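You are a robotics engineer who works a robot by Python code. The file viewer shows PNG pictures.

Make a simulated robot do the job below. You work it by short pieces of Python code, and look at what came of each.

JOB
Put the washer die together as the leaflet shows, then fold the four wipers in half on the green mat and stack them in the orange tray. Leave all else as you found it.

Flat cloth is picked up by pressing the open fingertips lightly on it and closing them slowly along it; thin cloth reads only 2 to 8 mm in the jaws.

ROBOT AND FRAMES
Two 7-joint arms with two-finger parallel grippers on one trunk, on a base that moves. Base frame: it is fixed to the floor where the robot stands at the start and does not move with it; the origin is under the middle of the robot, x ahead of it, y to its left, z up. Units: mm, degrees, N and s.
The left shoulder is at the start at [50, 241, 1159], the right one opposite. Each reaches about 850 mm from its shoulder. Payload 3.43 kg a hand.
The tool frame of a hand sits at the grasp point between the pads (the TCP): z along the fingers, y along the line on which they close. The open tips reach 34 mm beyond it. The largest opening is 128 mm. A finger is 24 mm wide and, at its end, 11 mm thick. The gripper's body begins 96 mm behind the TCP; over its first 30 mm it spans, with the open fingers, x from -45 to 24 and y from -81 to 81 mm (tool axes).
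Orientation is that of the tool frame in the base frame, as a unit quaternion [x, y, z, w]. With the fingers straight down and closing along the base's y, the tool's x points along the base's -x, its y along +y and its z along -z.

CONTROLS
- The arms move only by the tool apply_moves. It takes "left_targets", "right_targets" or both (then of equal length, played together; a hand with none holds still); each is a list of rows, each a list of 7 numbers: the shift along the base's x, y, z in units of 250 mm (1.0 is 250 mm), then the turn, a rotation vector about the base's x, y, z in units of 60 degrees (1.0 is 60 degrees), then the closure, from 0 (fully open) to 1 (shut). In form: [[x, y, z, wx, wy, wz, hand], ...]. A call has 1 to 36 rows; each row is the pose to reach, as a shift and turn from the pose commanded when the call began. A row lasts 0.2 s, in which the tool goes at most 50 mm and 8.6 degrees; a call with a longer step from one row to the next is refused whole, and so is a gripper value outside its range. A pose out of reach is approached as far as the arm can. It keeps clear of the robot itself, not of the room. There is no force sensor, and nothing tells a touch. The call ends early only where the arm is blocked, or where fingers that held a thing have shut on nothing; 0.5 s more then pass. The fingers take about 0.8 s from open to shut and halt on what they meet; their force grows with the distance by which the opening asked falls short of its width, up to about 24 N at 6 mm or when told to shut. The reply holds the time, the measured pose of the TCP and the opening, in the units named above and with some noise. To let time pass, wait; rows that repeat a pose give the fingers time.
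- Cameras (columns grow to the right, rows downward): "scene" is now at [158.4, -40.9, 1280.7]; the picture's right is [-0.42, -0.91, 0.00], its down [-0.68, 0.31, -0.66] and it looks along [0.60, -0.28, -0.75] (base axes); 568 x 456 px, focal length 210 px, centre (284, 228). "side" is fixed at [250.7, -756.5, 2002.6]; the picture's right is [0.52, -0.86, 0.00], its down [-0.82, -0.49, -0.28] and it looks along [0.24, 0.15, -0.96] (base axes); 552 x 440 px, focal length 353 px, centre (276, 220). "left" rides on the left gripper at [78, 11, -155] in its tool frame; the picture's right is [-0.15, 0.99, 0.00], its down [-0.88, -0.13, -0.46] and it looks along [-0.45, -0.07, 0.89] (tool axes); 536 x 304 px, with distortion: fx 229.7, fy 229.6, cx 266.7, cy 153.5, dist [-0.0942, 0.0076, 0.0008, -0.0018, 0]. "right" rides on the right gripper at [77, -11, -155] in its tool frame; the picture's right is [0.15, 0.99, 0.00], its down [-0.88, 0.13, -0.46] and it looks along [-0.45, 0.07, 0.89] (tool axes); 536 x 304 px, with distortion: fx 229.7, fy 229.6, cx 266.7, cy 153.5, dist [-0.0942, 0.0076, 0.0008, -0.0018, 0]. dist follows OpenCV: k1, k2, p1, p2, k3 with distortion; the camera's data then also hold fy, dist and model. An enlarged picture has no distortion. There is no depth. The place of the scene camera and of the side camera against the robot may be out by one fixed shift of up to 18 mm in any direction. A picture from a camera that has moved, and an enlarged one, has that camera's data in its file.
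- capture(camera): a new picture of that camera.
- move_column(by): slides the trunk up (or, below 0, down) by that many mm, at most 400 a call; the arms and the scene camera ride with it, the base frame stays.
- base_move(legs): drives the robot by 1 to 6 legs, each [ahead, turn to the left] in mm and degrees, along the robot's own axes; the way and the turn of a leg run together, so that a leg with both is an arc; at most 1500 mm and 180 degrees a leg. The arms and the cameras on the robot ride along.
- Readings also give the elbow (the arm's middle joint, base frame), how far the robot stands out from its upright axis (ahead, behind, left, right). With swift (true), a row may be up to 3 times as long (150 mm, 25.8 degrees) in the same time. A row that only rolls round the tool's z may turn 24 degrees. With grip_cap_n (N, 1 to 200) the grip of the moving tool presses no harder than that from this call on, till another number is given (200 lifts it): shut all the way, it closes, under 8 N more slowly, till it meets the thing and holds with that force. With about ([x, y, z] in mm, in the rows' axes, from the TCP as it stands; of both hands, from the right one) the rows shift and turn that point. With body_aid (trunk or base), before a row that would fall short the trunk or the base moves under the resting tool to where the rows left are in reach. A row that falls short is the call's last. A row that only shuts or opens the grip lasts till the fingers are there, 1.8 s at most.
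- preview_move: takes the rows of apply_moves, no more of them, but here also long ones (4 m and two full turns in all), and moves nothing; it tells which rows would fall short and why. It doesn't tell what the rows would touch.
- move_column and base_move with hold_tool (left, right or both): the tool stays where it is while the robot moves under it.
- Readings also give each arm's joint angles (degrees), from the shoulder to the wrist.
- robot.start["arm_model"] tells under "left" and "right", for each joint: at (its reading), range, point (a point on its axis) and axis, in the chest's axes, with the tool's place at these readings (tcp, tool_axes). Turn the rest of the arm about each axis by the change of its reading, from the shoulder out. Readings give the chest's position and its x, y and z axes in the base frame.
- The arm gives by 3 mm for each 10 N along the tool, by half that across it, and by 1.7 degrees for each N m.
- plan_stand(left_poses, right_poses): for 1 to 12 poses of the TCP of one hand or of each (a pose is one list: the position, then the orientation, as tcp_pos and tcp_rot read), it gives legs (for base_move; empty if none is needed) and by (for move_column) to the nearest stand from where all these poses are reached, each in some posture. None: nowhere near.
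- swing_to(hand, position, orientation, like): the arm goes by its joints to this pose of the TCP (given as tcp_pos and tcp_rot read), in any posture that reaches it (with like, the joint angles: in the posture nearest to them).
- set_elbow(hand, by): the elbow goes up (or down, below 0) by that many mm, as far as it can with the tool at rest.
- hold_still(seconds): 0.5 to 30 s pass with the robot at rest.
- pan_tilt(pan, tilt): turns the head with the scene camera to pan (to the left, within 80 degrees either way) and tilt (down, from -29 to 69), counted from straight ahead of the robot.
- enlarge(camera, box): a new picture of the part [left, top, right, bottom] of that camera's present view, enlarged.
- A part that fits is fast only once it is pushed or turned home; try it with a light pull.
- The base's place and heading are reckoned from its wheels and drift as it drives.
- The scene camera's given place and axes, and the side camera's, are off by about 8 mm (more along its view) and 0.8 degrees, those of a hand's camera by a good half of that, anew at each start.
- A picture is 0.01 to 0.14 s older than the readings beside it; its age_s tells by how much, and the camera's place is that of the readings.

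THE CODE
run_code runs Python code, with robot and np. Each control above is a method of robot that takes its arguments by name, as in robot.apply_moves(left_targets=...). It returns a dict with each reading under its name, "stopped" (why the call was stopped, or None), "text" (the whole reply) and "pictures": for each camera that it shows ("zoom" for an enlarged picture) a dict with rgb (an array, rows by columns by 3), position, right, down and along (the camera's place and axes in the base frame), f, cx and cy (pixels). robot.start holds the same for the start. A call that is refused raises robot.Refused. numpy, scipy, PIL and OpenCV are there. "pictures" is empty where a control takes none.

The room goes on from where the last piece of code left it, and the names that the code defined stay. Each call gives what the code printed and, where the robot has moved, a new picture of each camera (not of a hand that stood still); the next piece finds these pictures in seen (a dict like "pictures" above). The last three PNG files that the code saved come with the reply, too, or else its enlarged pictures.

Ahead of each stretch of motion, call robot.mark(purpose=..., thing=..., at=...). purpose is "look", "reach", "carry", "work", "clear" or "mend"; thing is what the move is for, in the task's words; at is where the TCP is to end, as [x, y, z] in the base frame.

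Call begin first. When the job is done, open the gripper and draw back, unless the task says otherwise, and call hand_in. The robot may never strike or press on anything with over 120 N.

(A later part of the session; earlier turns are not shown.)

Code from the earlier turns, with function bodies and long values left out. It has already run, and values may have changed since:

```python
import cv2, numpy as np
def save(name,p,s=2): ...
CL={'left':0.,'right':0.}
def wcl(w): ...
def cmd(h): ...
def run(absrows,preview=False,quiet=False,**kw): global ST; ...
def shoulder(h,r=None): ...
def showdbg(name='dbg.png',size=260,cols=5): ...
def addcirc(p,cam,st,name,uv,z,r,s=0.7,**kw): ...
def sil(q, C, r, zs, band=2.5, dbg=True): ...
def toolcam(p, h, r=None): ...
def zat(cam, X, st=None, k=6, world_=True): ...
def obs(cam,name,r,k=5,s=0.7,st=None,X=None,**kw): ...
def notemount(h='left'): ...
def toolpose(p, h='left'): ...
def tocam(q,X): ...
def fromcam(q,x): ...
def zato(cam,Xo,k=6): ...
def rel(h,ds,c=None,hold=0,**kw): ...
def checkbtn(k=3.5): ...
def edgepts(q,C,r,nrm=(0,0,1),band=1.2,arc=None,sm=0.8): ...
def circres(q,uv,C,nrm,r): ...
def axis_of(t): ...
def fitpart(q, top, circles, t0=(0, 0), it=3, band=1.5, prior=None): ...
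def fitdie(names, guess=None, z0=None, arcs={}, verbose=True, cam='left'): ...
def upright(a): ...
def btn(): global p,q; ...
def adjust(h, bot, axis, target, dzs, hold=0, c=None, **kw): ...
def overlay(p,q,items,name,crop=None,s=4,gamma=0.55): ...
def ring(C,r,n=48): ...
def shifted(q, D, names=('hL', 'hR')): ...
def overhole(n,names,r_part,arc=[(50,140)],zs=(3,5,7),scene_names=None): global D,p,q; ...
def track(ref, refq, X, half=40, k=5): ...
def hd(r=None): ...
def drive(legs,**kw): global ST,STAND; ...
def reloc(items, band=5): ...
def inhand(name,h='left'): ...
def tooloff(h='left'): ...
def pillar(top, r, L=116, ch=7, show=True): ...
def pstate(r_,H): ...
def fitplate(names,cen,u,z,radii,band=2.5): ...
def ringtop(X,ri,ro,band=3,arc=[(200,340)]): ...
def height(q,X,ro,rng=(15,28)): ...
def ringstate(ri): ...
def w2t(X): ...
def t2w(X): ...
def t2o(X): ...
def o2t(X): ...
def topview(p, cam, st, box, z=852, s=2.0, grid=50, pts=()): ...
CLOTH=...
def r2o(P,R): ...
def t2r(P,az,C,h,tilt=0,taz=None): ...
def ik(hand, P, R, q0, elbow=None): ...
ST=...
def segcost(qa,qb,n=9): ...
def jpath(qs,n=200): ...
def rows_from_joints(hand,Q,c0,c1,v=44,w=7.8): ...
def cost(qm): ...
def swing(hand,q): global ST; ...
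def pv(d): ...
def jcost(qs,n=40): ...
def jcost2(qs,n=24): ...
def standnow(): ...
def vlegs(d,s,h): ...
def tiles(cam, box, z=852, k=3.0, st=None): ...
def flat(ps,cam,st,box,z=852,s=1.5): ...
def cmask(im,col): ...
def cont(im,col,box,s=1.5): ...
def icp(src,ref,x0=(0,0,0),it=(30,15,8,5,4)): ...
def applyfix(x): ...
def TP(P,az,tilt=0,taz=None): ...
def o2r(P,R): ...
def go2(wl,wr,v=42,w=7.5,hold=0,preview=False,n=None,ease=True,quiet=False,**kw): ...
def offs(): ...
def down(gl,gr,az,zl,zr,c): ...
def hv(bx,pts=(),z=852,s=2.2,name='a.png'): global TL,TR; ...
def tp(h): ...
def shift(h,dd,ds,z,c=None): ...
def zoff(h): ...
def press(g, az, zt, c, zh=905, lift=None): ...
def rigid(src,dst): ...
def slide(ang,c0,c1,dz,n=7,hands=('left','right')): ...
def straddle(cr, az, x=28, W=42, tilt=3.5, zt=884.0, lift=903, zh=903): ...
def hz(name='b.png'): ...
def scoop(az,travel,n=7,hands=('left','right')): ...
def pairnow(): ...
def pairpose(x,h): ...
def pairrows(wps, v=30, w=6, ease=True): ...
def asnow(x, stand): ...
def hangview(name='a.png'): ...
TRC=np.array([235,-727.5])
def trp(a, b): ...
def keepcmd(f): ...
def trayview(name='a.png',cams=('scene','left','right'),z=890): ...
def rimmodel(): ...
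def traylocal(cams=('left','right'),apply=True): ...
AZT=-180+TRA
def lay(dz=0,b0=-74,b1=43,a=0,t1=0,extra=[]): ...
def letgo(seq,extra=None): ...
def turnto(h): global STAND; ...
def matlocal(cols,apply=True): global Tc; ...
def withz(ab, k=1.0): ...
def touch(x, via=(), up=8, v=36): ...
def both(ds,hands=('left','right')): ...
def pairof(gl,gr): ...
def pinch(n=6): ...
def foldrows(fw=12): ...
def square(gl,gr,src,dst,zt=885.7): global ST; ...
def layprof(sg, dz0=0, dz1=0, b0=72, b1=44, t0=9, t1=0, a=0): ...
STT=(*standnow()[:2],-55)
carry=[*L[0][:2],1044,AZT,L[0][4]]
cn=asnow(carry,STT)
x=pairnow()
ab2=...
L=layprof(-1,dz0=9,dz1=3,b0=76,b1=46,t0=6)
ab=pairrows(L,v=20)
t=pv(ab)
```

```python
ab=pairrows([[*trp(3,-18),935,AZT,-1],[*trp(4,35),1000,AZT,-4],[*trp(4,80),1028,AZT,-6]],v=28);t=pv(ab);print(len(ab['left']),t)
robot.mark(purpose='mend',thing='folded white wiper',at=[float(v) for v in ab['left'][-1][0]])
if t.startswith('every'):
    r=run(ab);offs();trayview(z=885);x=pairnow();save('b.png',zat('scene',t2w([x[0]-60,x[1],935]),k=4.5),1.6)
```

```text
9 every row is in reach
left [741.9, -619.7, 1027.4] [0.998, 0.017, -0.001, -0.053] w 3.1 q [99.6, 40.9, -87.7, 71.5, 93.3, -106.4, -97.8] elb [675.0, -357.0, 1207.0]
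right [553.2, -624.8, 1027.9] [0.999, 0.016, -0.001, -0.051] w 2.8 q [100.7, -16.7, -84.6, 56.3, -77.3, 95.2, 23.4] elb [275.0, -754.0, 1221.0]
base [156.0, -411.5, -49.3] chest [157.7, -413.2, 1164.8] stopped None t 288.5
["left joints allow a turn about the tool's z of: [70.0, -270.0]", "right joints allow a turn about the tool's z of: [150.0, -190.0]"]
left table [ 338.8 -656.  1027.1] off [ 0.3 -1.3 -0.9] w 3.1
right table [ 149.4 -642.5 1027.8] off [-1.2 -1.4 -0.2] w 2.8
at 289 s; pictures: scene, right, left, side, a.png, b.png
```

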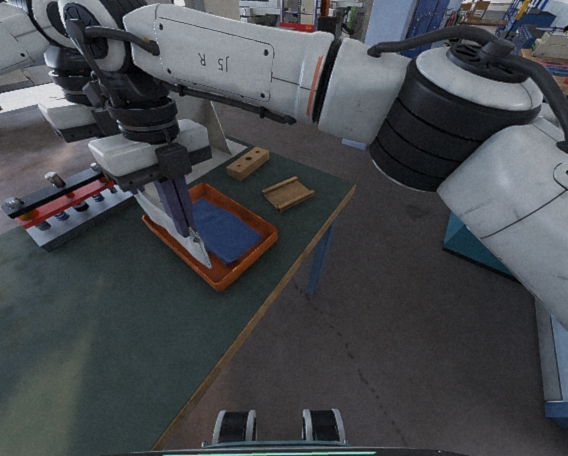

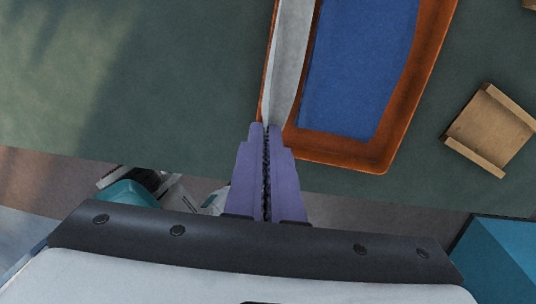

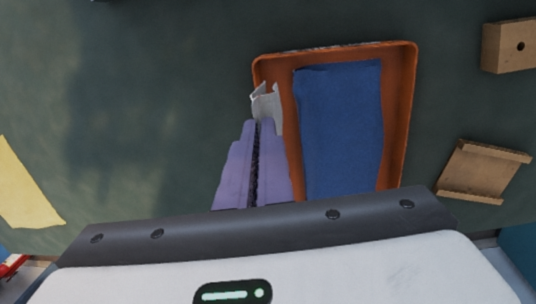

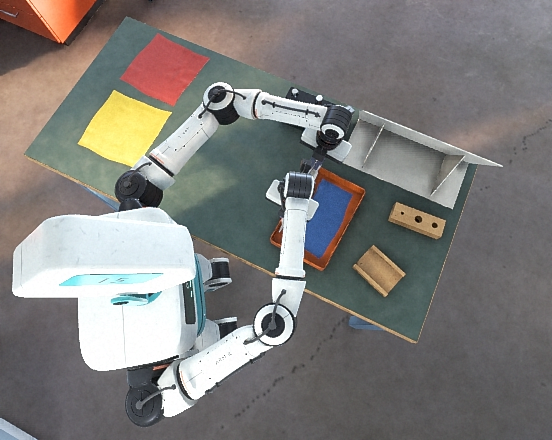

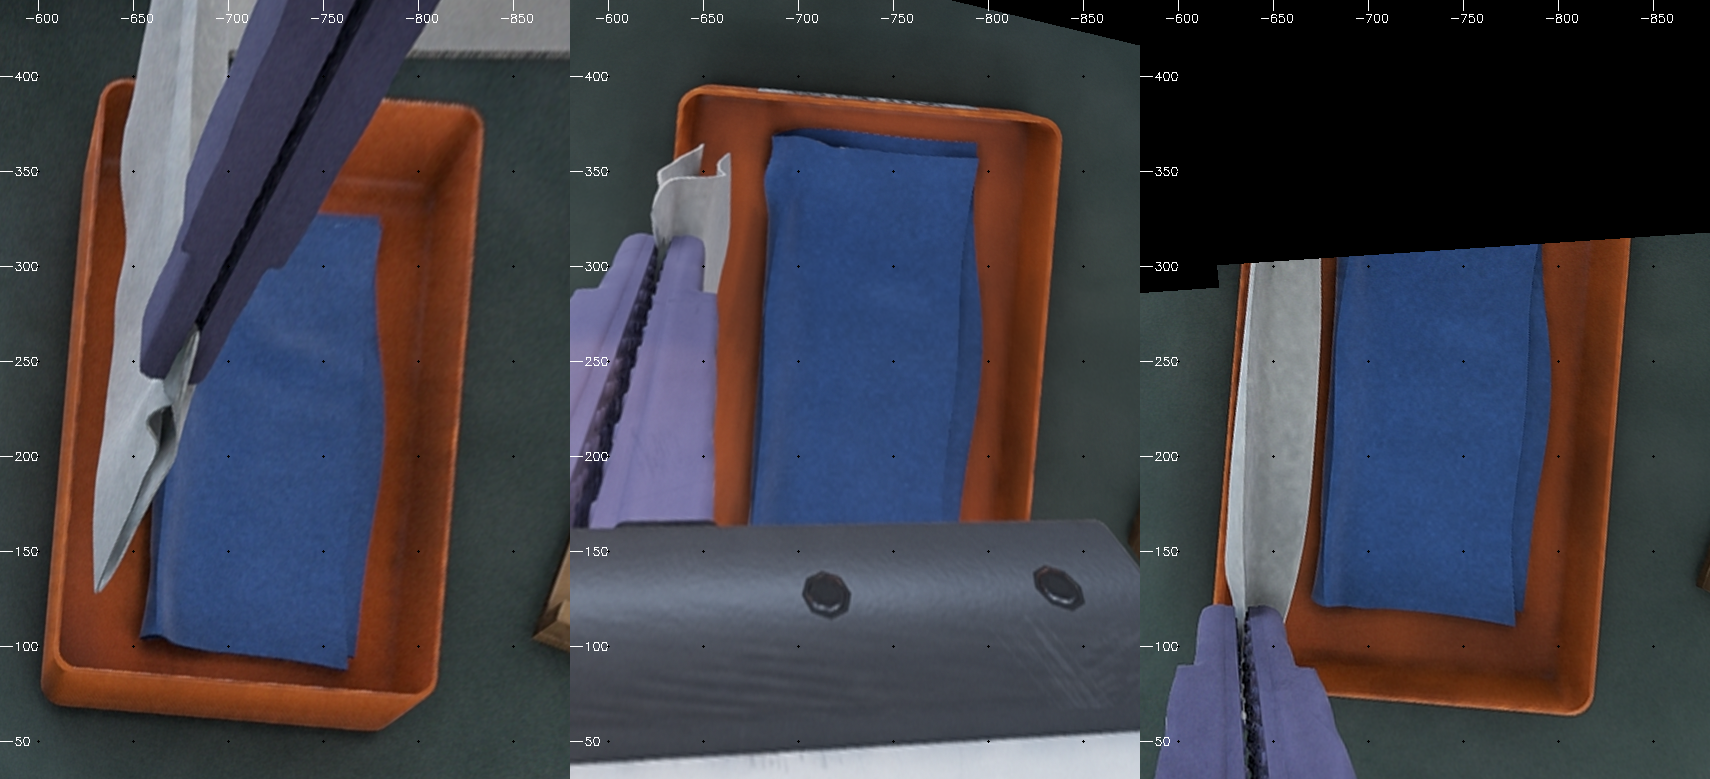

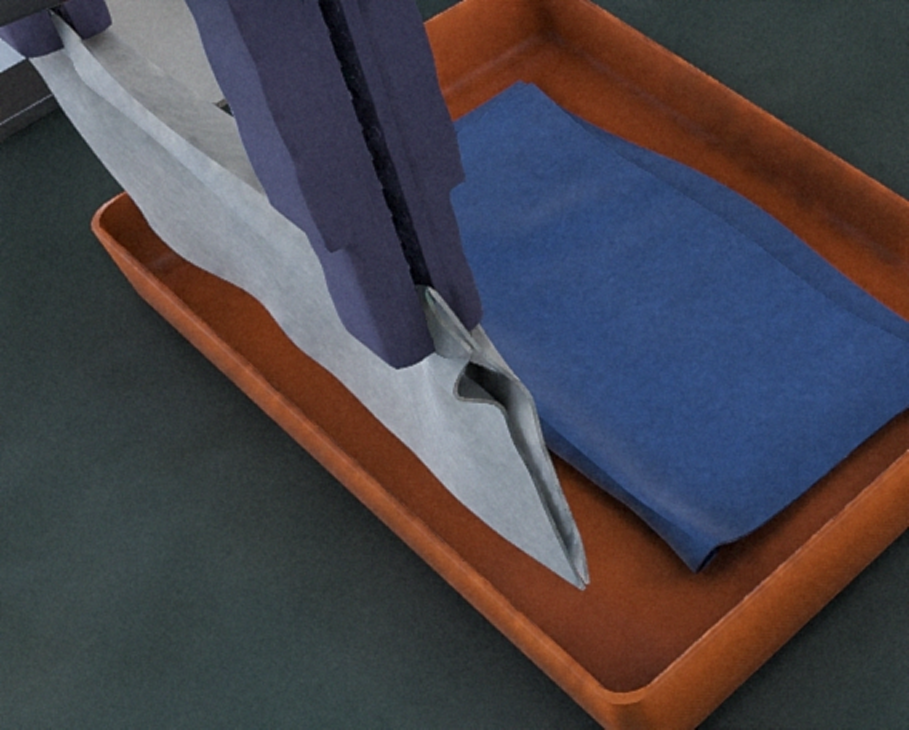

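```python
def layprof2(sg,prof,a=3):
    return [[*trp(a,sg*(b+34*np.sin(np.radians(t)))),z,AZT,sg*t] for b,z,t in prof]
L=layprof2(-1,[(-83,1008,6),(-80,995,6),(-69,984,5),(-30,955,3),(10,925,1),(38,904,0),(46,900,0)],a=4)
ab=pairrows(L,v=18);t=pv(ab);print(len(ab['left']),t)
robot.mark(purpose='carry',thing='folded white wiper',at=[float(v) for v in ab['left'][-1][0]])
if t.startswith('every'):
    r=run(ab);offs();trayview(z=860);hz()
```

```text
13 every row is in reach
left [745.1, -745.3, 900.1] [1.0, 0.017, 0.004, -0.001] w 3.1 q [86.3, 19.0, -87.4, 41.4, 86.2, -88.2, -106.4] elb [630.0, -468.0, 1146.0]
right [557.2, -750.8, 900.8] [1.0, 0.016, 0.001, -0.003] w 2.9 q [89.4, -10.0, -95.5, 50.4, -86.8, 85.3, 9.1] elb [260.0, -789.0, 1160.0]
base [156.0, -411.5, -49.3] chest [157.5, -413.0, 1164.8] stopped None t 291.7
["left joints allow a turn about the tool's z of: [60.0, -280.0]", "right joints allow a turn about the tool's z of: [160.0, -180.0]"]
left table [ 329.3 -781.1  900. ] off [-0.3 -0.7 -0. ] w 3.1
right table [ 140.8 -768.4  900.7] off [-0.8 -1.5  0.8] w 2.9
at 292 s; pictures: scene, right, left, side, a.png, b.png
```

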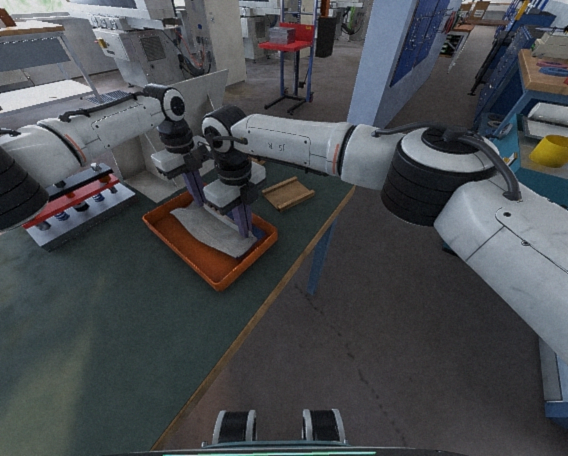

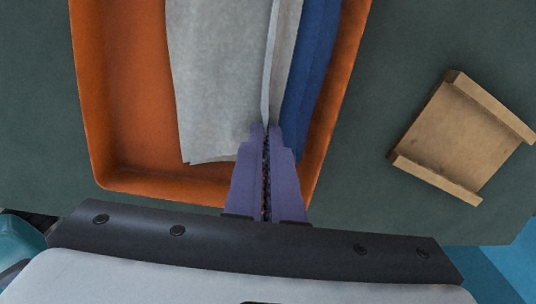

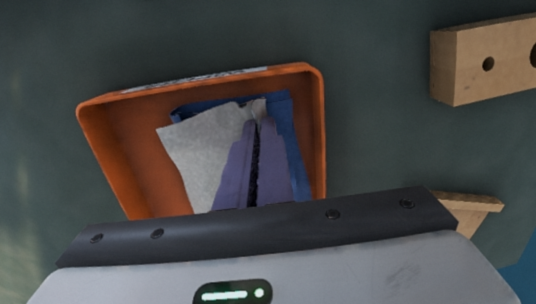

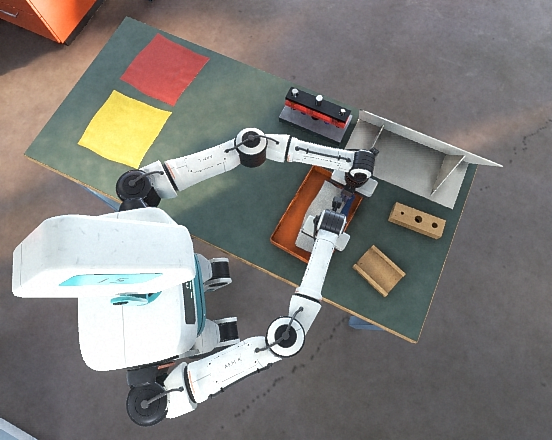

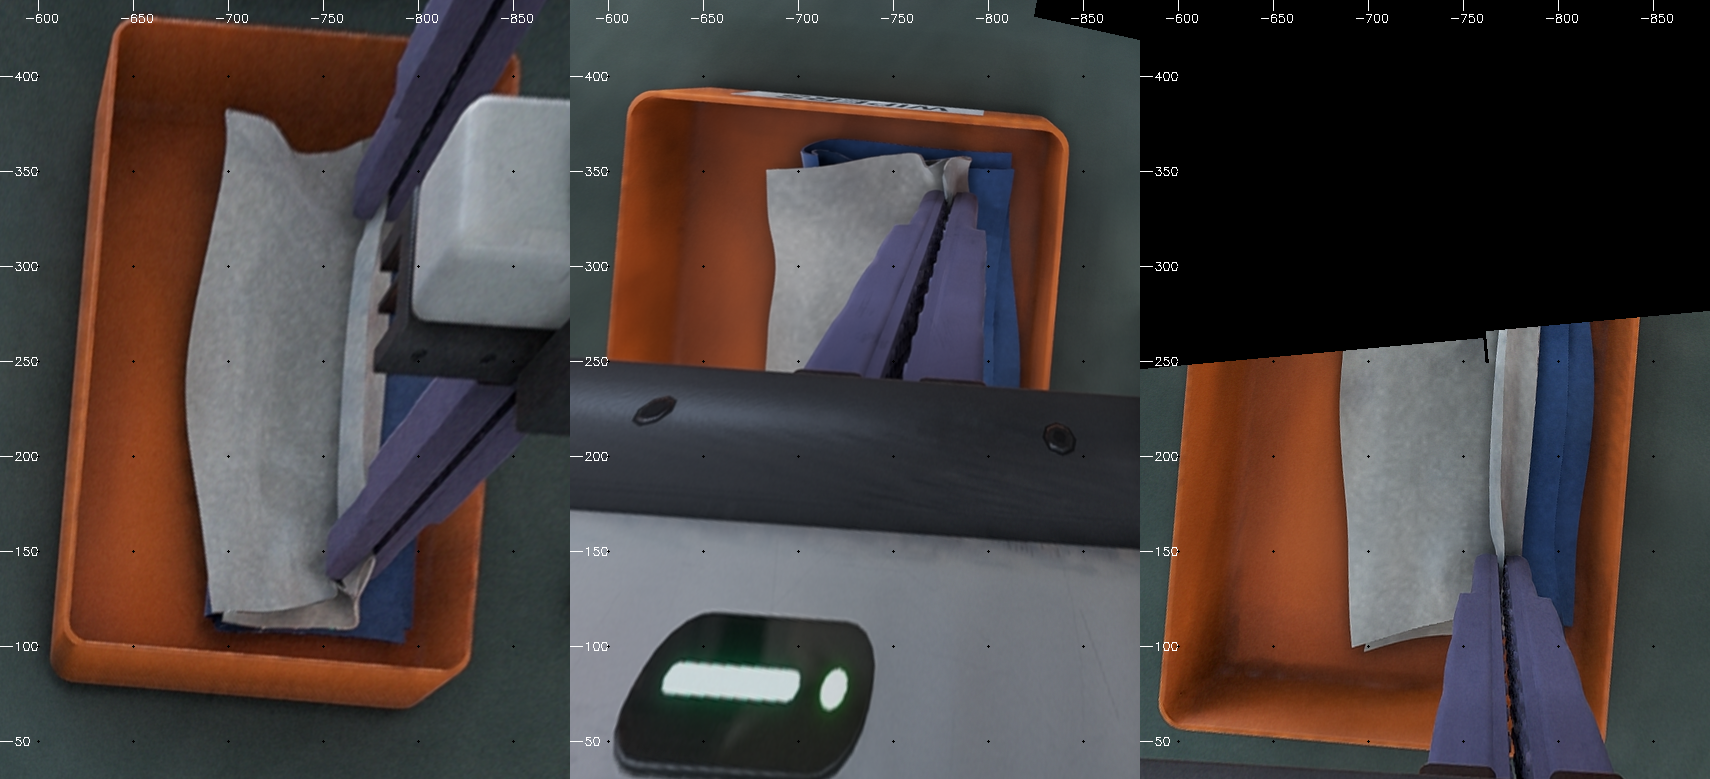

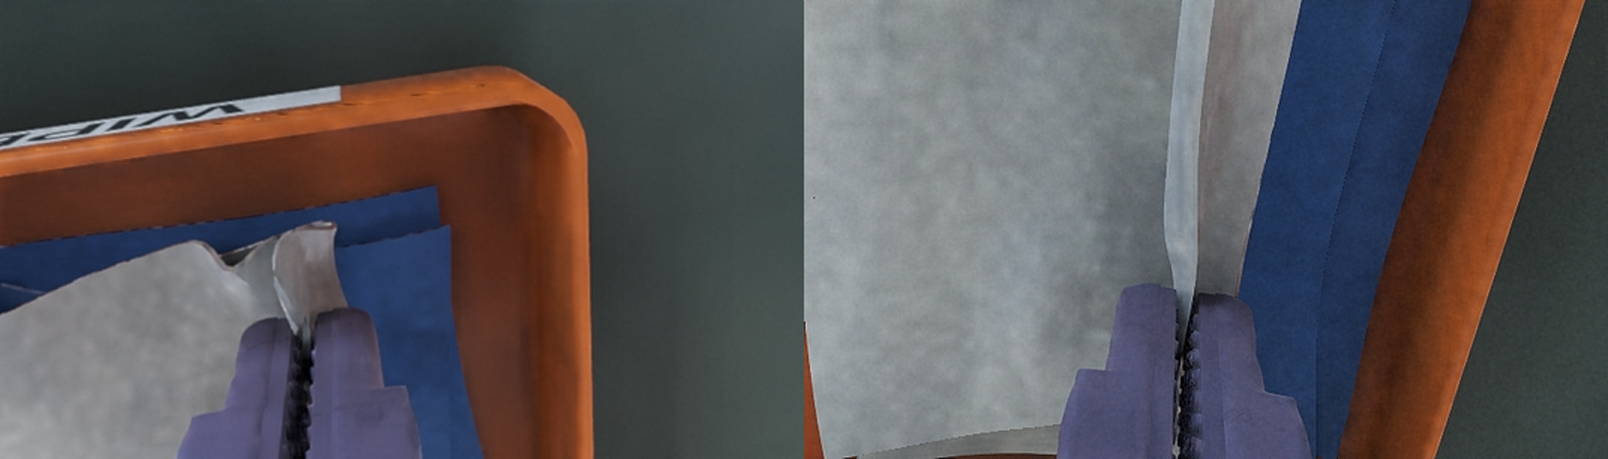

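```python
def letgo2(seq,sg,extra={'left':0,'right':0}):
    x=pairnow();u=sg*(trp(0,1)-trp(0,0));ab={}
    for h in('left','right'):
        p=tp(h);ab[h]=[(t2o(p+np.r_[u*(a+extra[h]*min(1,(i+1)/2)),dz]),cmd(h)[1],wcl(w)) for i,(a,dz,w) in enumerate(seq)]
    return ab
ab=letgo2([(3,-1,0),(7,-3,0),(8,-4,12),(10,-4,20),(13,-4,20),(14,2,20),(14,14,20),(13,32,20),(10,50,20),(6,60,20)],-1,{'left':0,'right':4});t=pv(ab);print(t)
if t.startswith('every'):
    robot.mark(purpose='clear',thing='folded white wiper',at=[float(v) for v in ab['left'][-1][0]])
    r=run(ab);trayview(z=862);hz();save('c.png',zat('scene',t2w([*TRC,865]),k=3.6),1.6)
```

```text
every row is in reach
left [746.7, -751.9, 959.7] [1.0, 0.015, -0.001, 0.0] w 20.2 q [92.4, 16.5, -88.2, 36.5, 89.5, -93.4, -109.0] elb [623.0, -479.0, 1179.0]
right [556.6, -761.0, 960.1] [1.0, 0.016, -0.002, -0.001] w 19.9 q [95.0, -9.9, -92.6, 48.7, -83.9, 90.9, 7.3] elb [258.0, -789.0, 1191.0]
base [156.0, -411.5, -49.3] chest [157.6, -413.3, 1165.2] stopped None t 294.3
["left joints allow a turn about the tool's z of: [60.0, -280.0]", "right joints allow a turn about the tool's z of: [160.0, -180.0]"]
at 294 s; pictures: scene, right, left, side, a.png, b.png, c.png
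```

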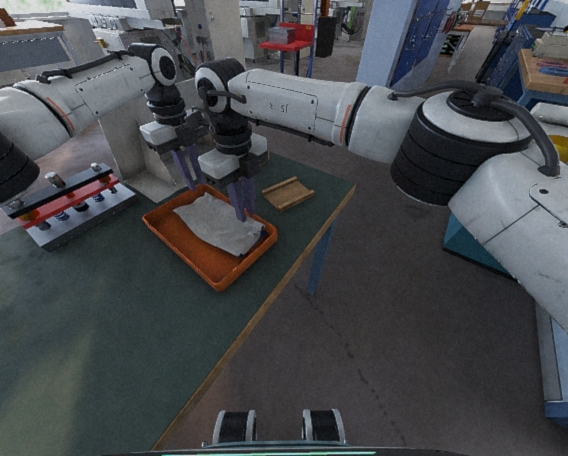

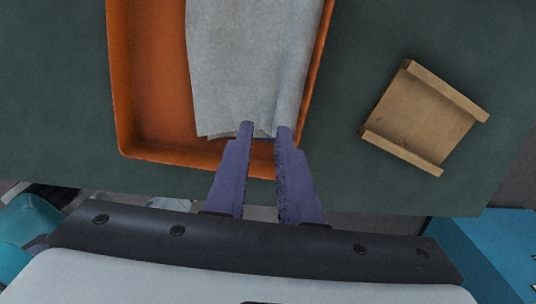

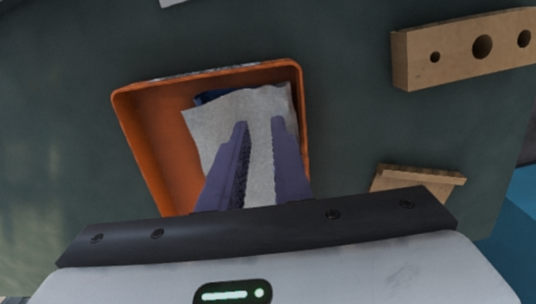

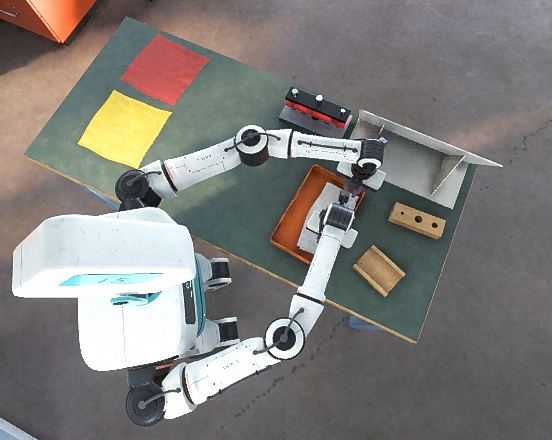

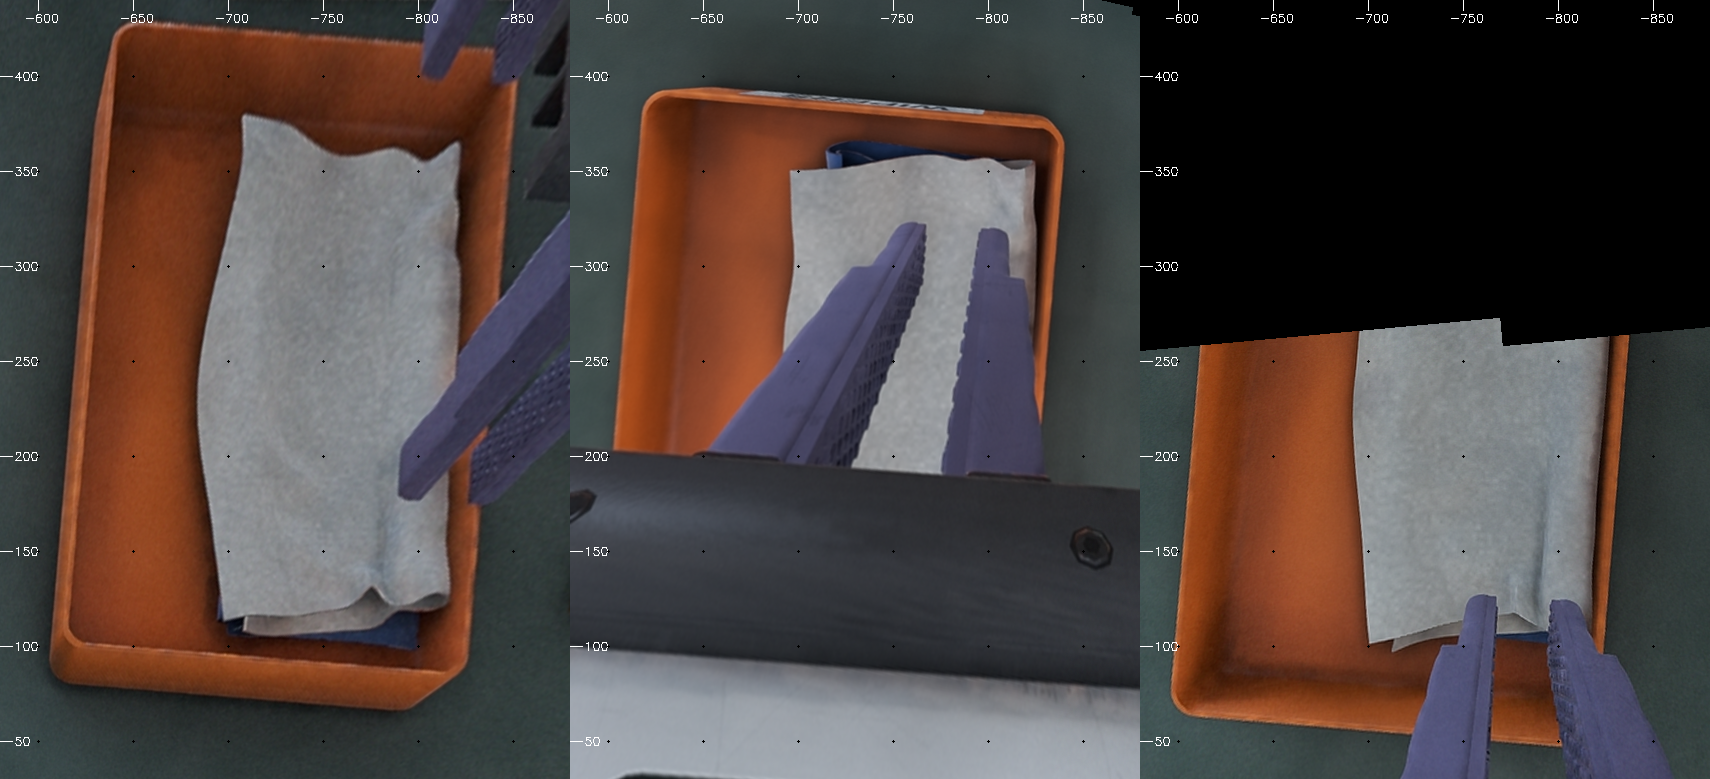

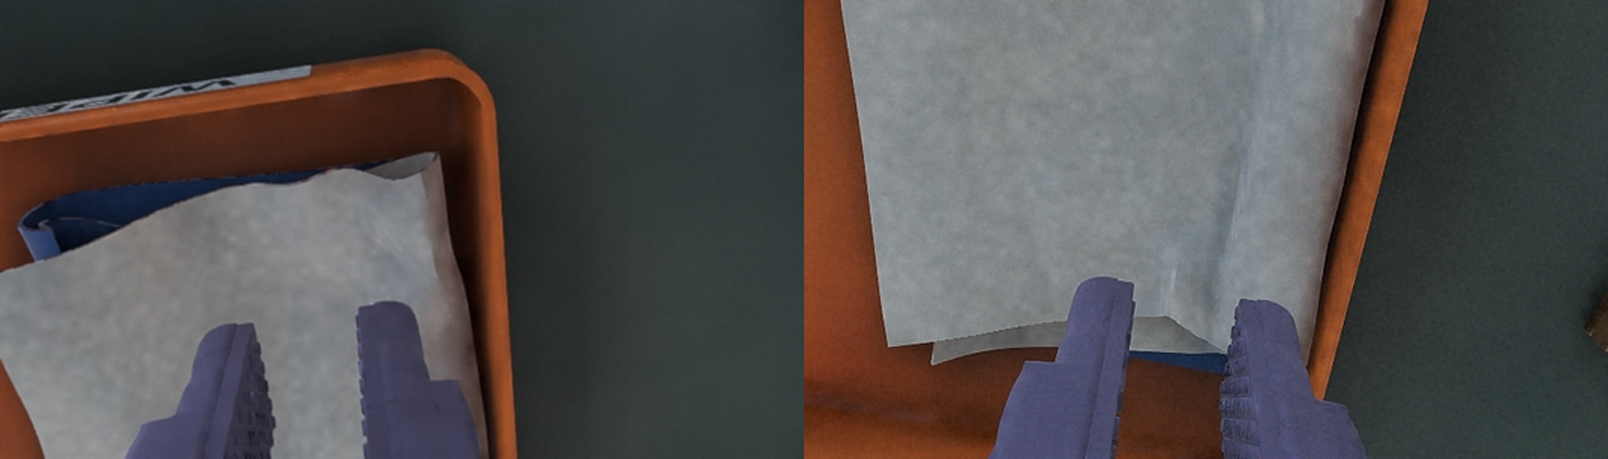

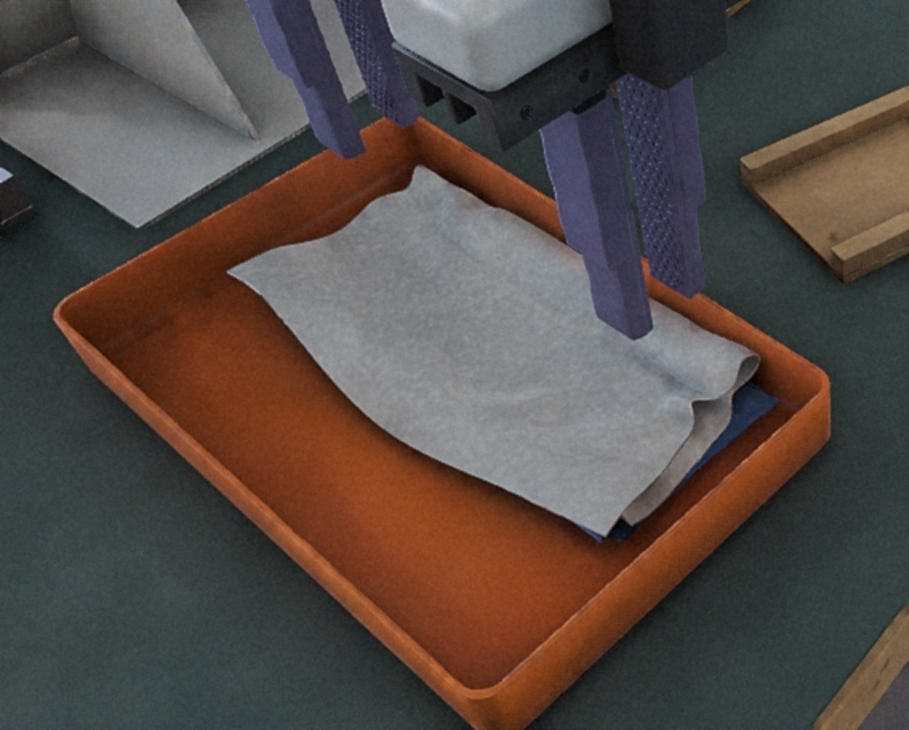

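```python
def goto(d,s,h):
    p0=np.array(standnow());legs=vlegs(d,s,h);legs[1][1]/=1.012;print(legs);b0=ST['robot x, y, heading'][2]
    drive(legs);da=ST['robot x, y, heading'][2]-b0;applyfix([0,0,da*0.029]);print(standnow())
robot.mark(purpose='reach',thing='yellow wiper',at=[float(v) for v in t2o([241,150,885])])
goto(-227,-305,24)
by=(80,460,-130,230);pts=list(CLOTH['yellow'])+list(CLOTH['red'])
hv(by,pts,s=2.2)
```

```text
[[-79.68520813559317, 0.0], [0.0, 78.14106784555531], [45.3574134559565, 0.0]]
left [612.5, 160.3, 959.9] [0.777, 0.63, -0.001, 0.001] w 20.2 q [92.3, 16.7, -88.0, 36.8, 89.4, -93.5, -108.8] elb [318.0, 105.0, 1178.0]
base [143.6, -332.7, 27.2] chest [145.6, -332.5, 1165.3] stopped None t 299.7
(np.float64(-227.2230828011112), np.float64(-309.1375185930574), np.float64(23.63973934029802))
at 300 s; pictures: scene, right, left, side, a.png
```

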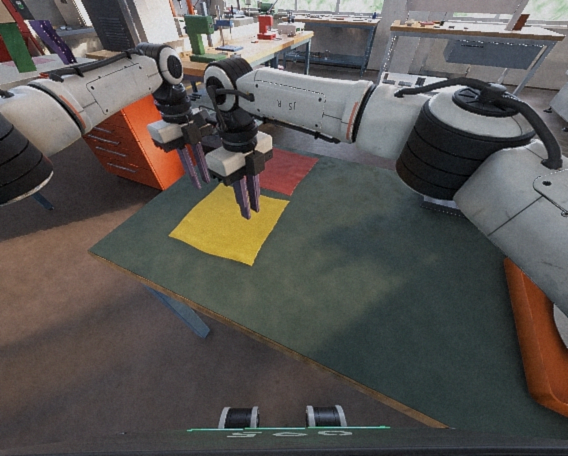

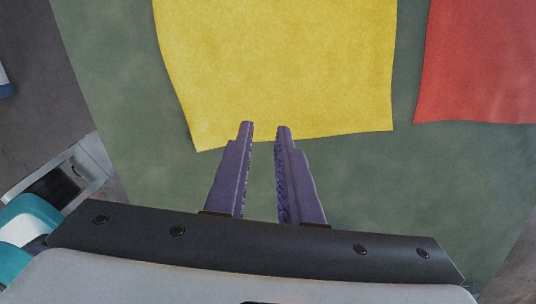

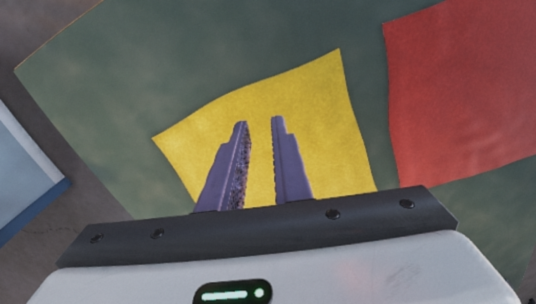

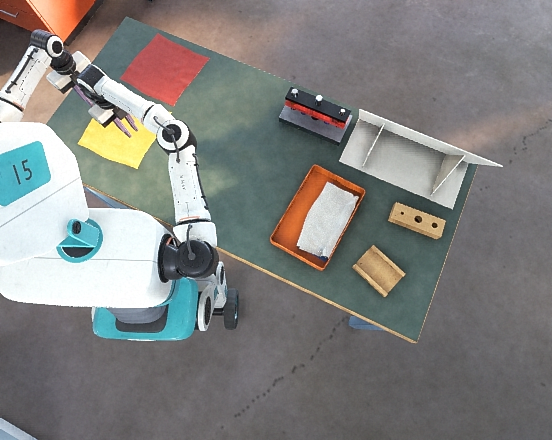

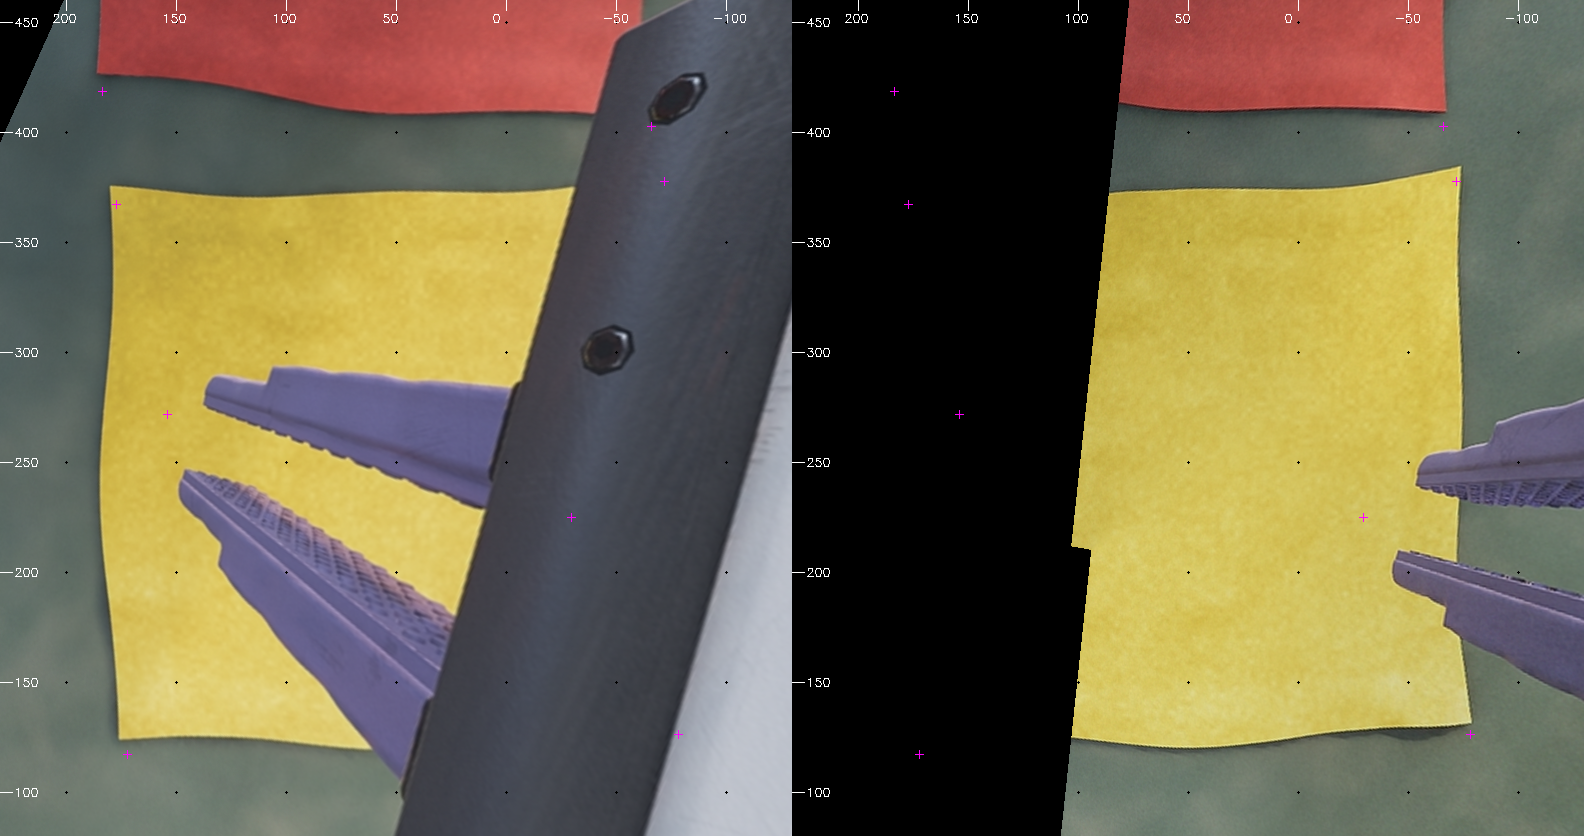

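```python
applyfix([-7,-1.5,0])
m,AZ,SP=pairof((242,152),(247.3,-43));W0=39;Z0={'left':-0.7,'right':0.3}
x=[*m,882.4,AZ,0,SP,wcl(W0)]
ab=touch(x,via=[[m[0],m[1],912,AZ,0,SP,wcl(W0)]],v=28,up=9);t=pv(ab);print(len(ab['left']),t)
robot.mark(purpose='reach',thing='yellow wiper',at=[float(v) for v in ab['left'][-1][0]])
by=(80,410,-120,220)
if t.startswith('every'): r=run(ab);offs();hv(by,s=2.4)
```

```text
8 every row is in reach
left [590.5, 158.6, 885.6] [0.674, 0.738, 0.003, 0.0] w 39.2 q [84.5, 23.6, -87.6, 49.5, 85.9, -86.7, -86.0] elb [291.0, 132.0, 1139.0]
right [607.9, -35.7, 885.6] [0.675, 0.738, 0.0, 0.001] w 38.9 q [87.5, -8.9, -96.1, 44.5, -87.8, 84.3, -14.5] elb [539.0, -326.0, 1150.0]
base [143.8, -332.6, 27.2] chest [145.3, -332.9, 1165.5] stopped None t 301.6
["left joints allow a turn about the tool's z of: [80.0, -260.0]", "right joints allow a turn about the tool's z of: [180.0, -150.0]"]
left table [242.5 151.5 885.7] off [ 0.5 -0.5  2.6] w 39.2
right table [247.8 -44.5 885.7] off [ 0.6 -1.4  3.6] w 38.9
at 302 s; pictures: scene, right, left, side, a.png
```

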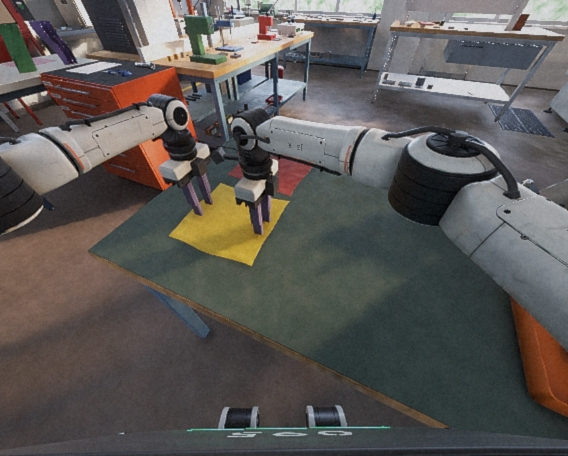

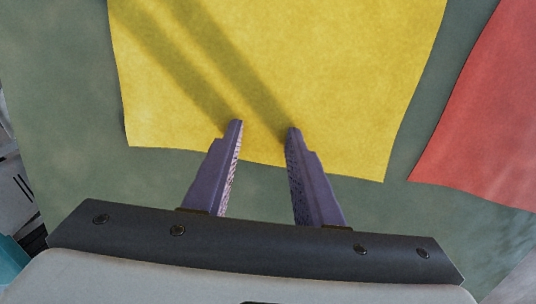

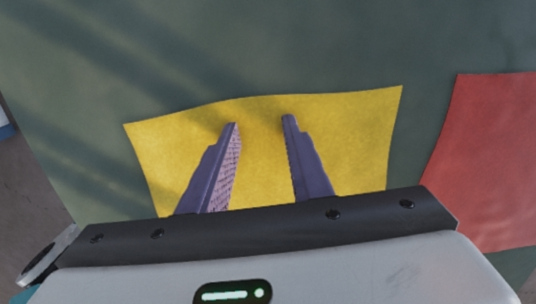

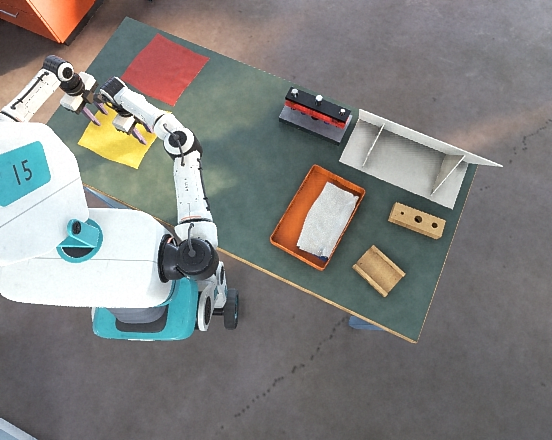

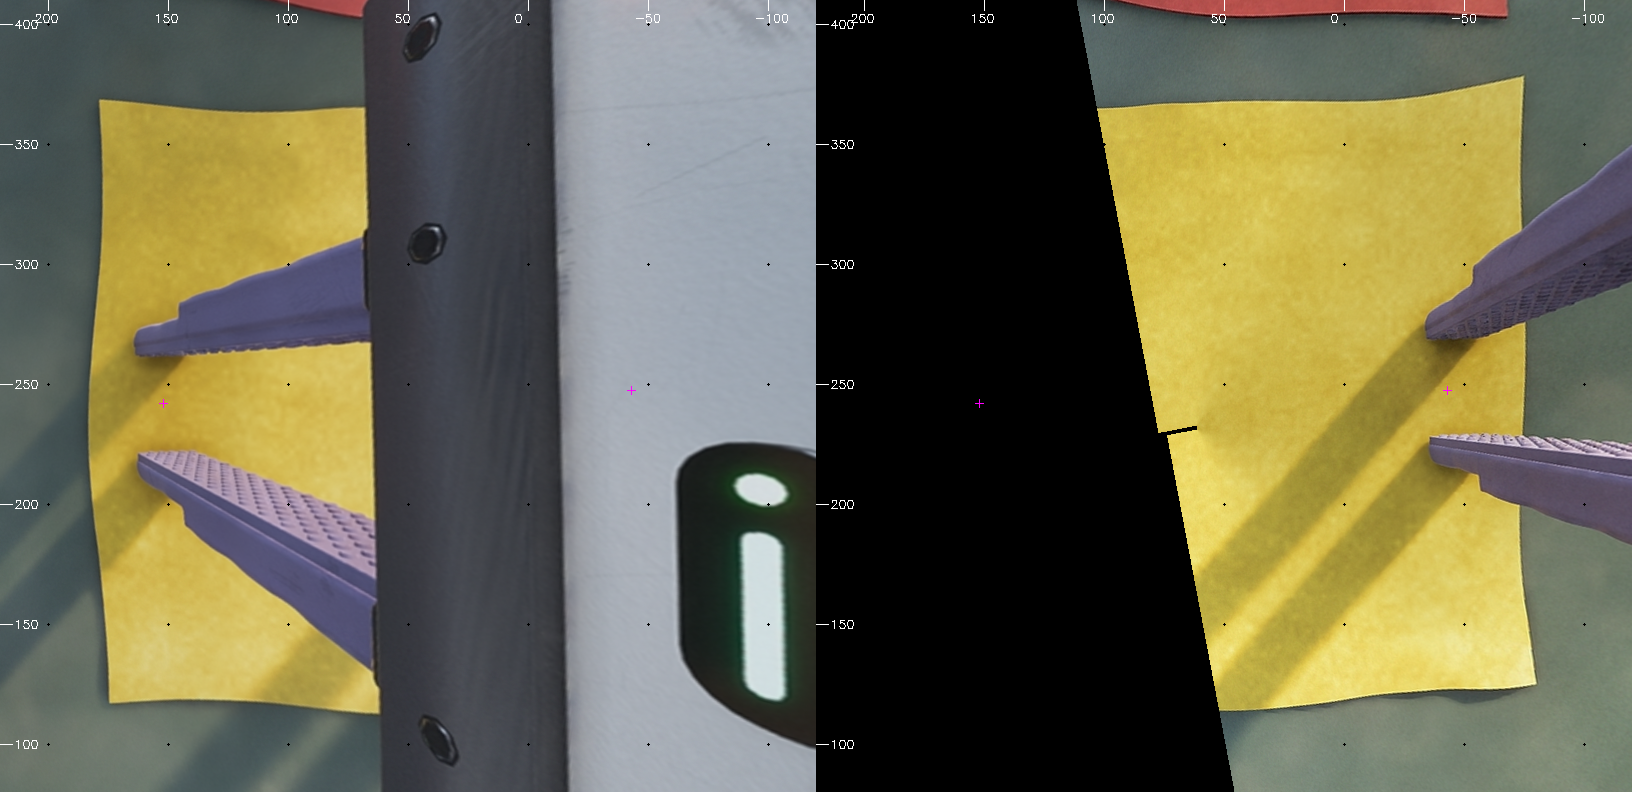

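```python
def pinch(n=6):
    ab={}
    for h in('left','right'):
        P,R=cmd(h);ab[h]=[(P+[0,0,0.1*(i+1)],R,CL[h]+(1-CL[h])*min(1,(i+1)/n)) for i in range(n)]
    return run(ab)
robot.mark(purpose='work',thing='yellow wiper',at=[float(v) for v in cmd('left')[0]])
r=pinch();offs();hv(by,s=2.4);hz()
x=pairnow();u=np.array([np.cos(np.radians(x[3]+90)),np.sin(np.radians(x[3]+90))]);v_=np.array([-u[1],u[0]])
def foldprof(prof): return [[*(x[:2]+a*u+b*v_),z,x[3],0,x[5]+1] for a,b,z in prof]
FP=[(0,0,900),(4,-3,950),(12,-14,996),(38,-52,1016),(25,-68,1012),(-12,-70,995),(-60,-70,955),(-102,-70,919),(-128,-70,898),(-138,-70,894)]
print(pv(pairrows(foldprof(FP+[(-185,-70,892),(-185,-70,915)]),v=30)))
```

```text
left [590.5, 158.0, 885.6] [0.674, 0.739, 0.002, 0.001] w 2.2 q [84.5, 23.7, -87.4, 49.7, 85.8, -86.9, -85.8] elb [291.0, 132.0, 1138.0]
right [607.3, -35.4, 885.5] [0.672, 0.74, 0.001, -0.001] w 2.3 q [87.5, -8.7, -96.0, 44.8, -87.7, 84.2, -14.8] elb [540.0, -327.0, 1150.0]
base [143.8, -332.6, 27.2] chest [145.5, -332.7, 1165.3] stopped None t 306.0
["left joints allow a turn about the tool's z of: [80.0, -260.0]", "right joints allow a turn about the tool's z of: [180.0, -150.0]"]
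left table [242.6 150.6 885.7] off [ 0.7 -1.3  2. ] w 2.2
right table [247.2 -44.1 885.6] off [-0.1 -1.1  2.9] w 2.3
every row is in reach
at 306 s; pictures: scene, right, left, side, a.png, b.png
```

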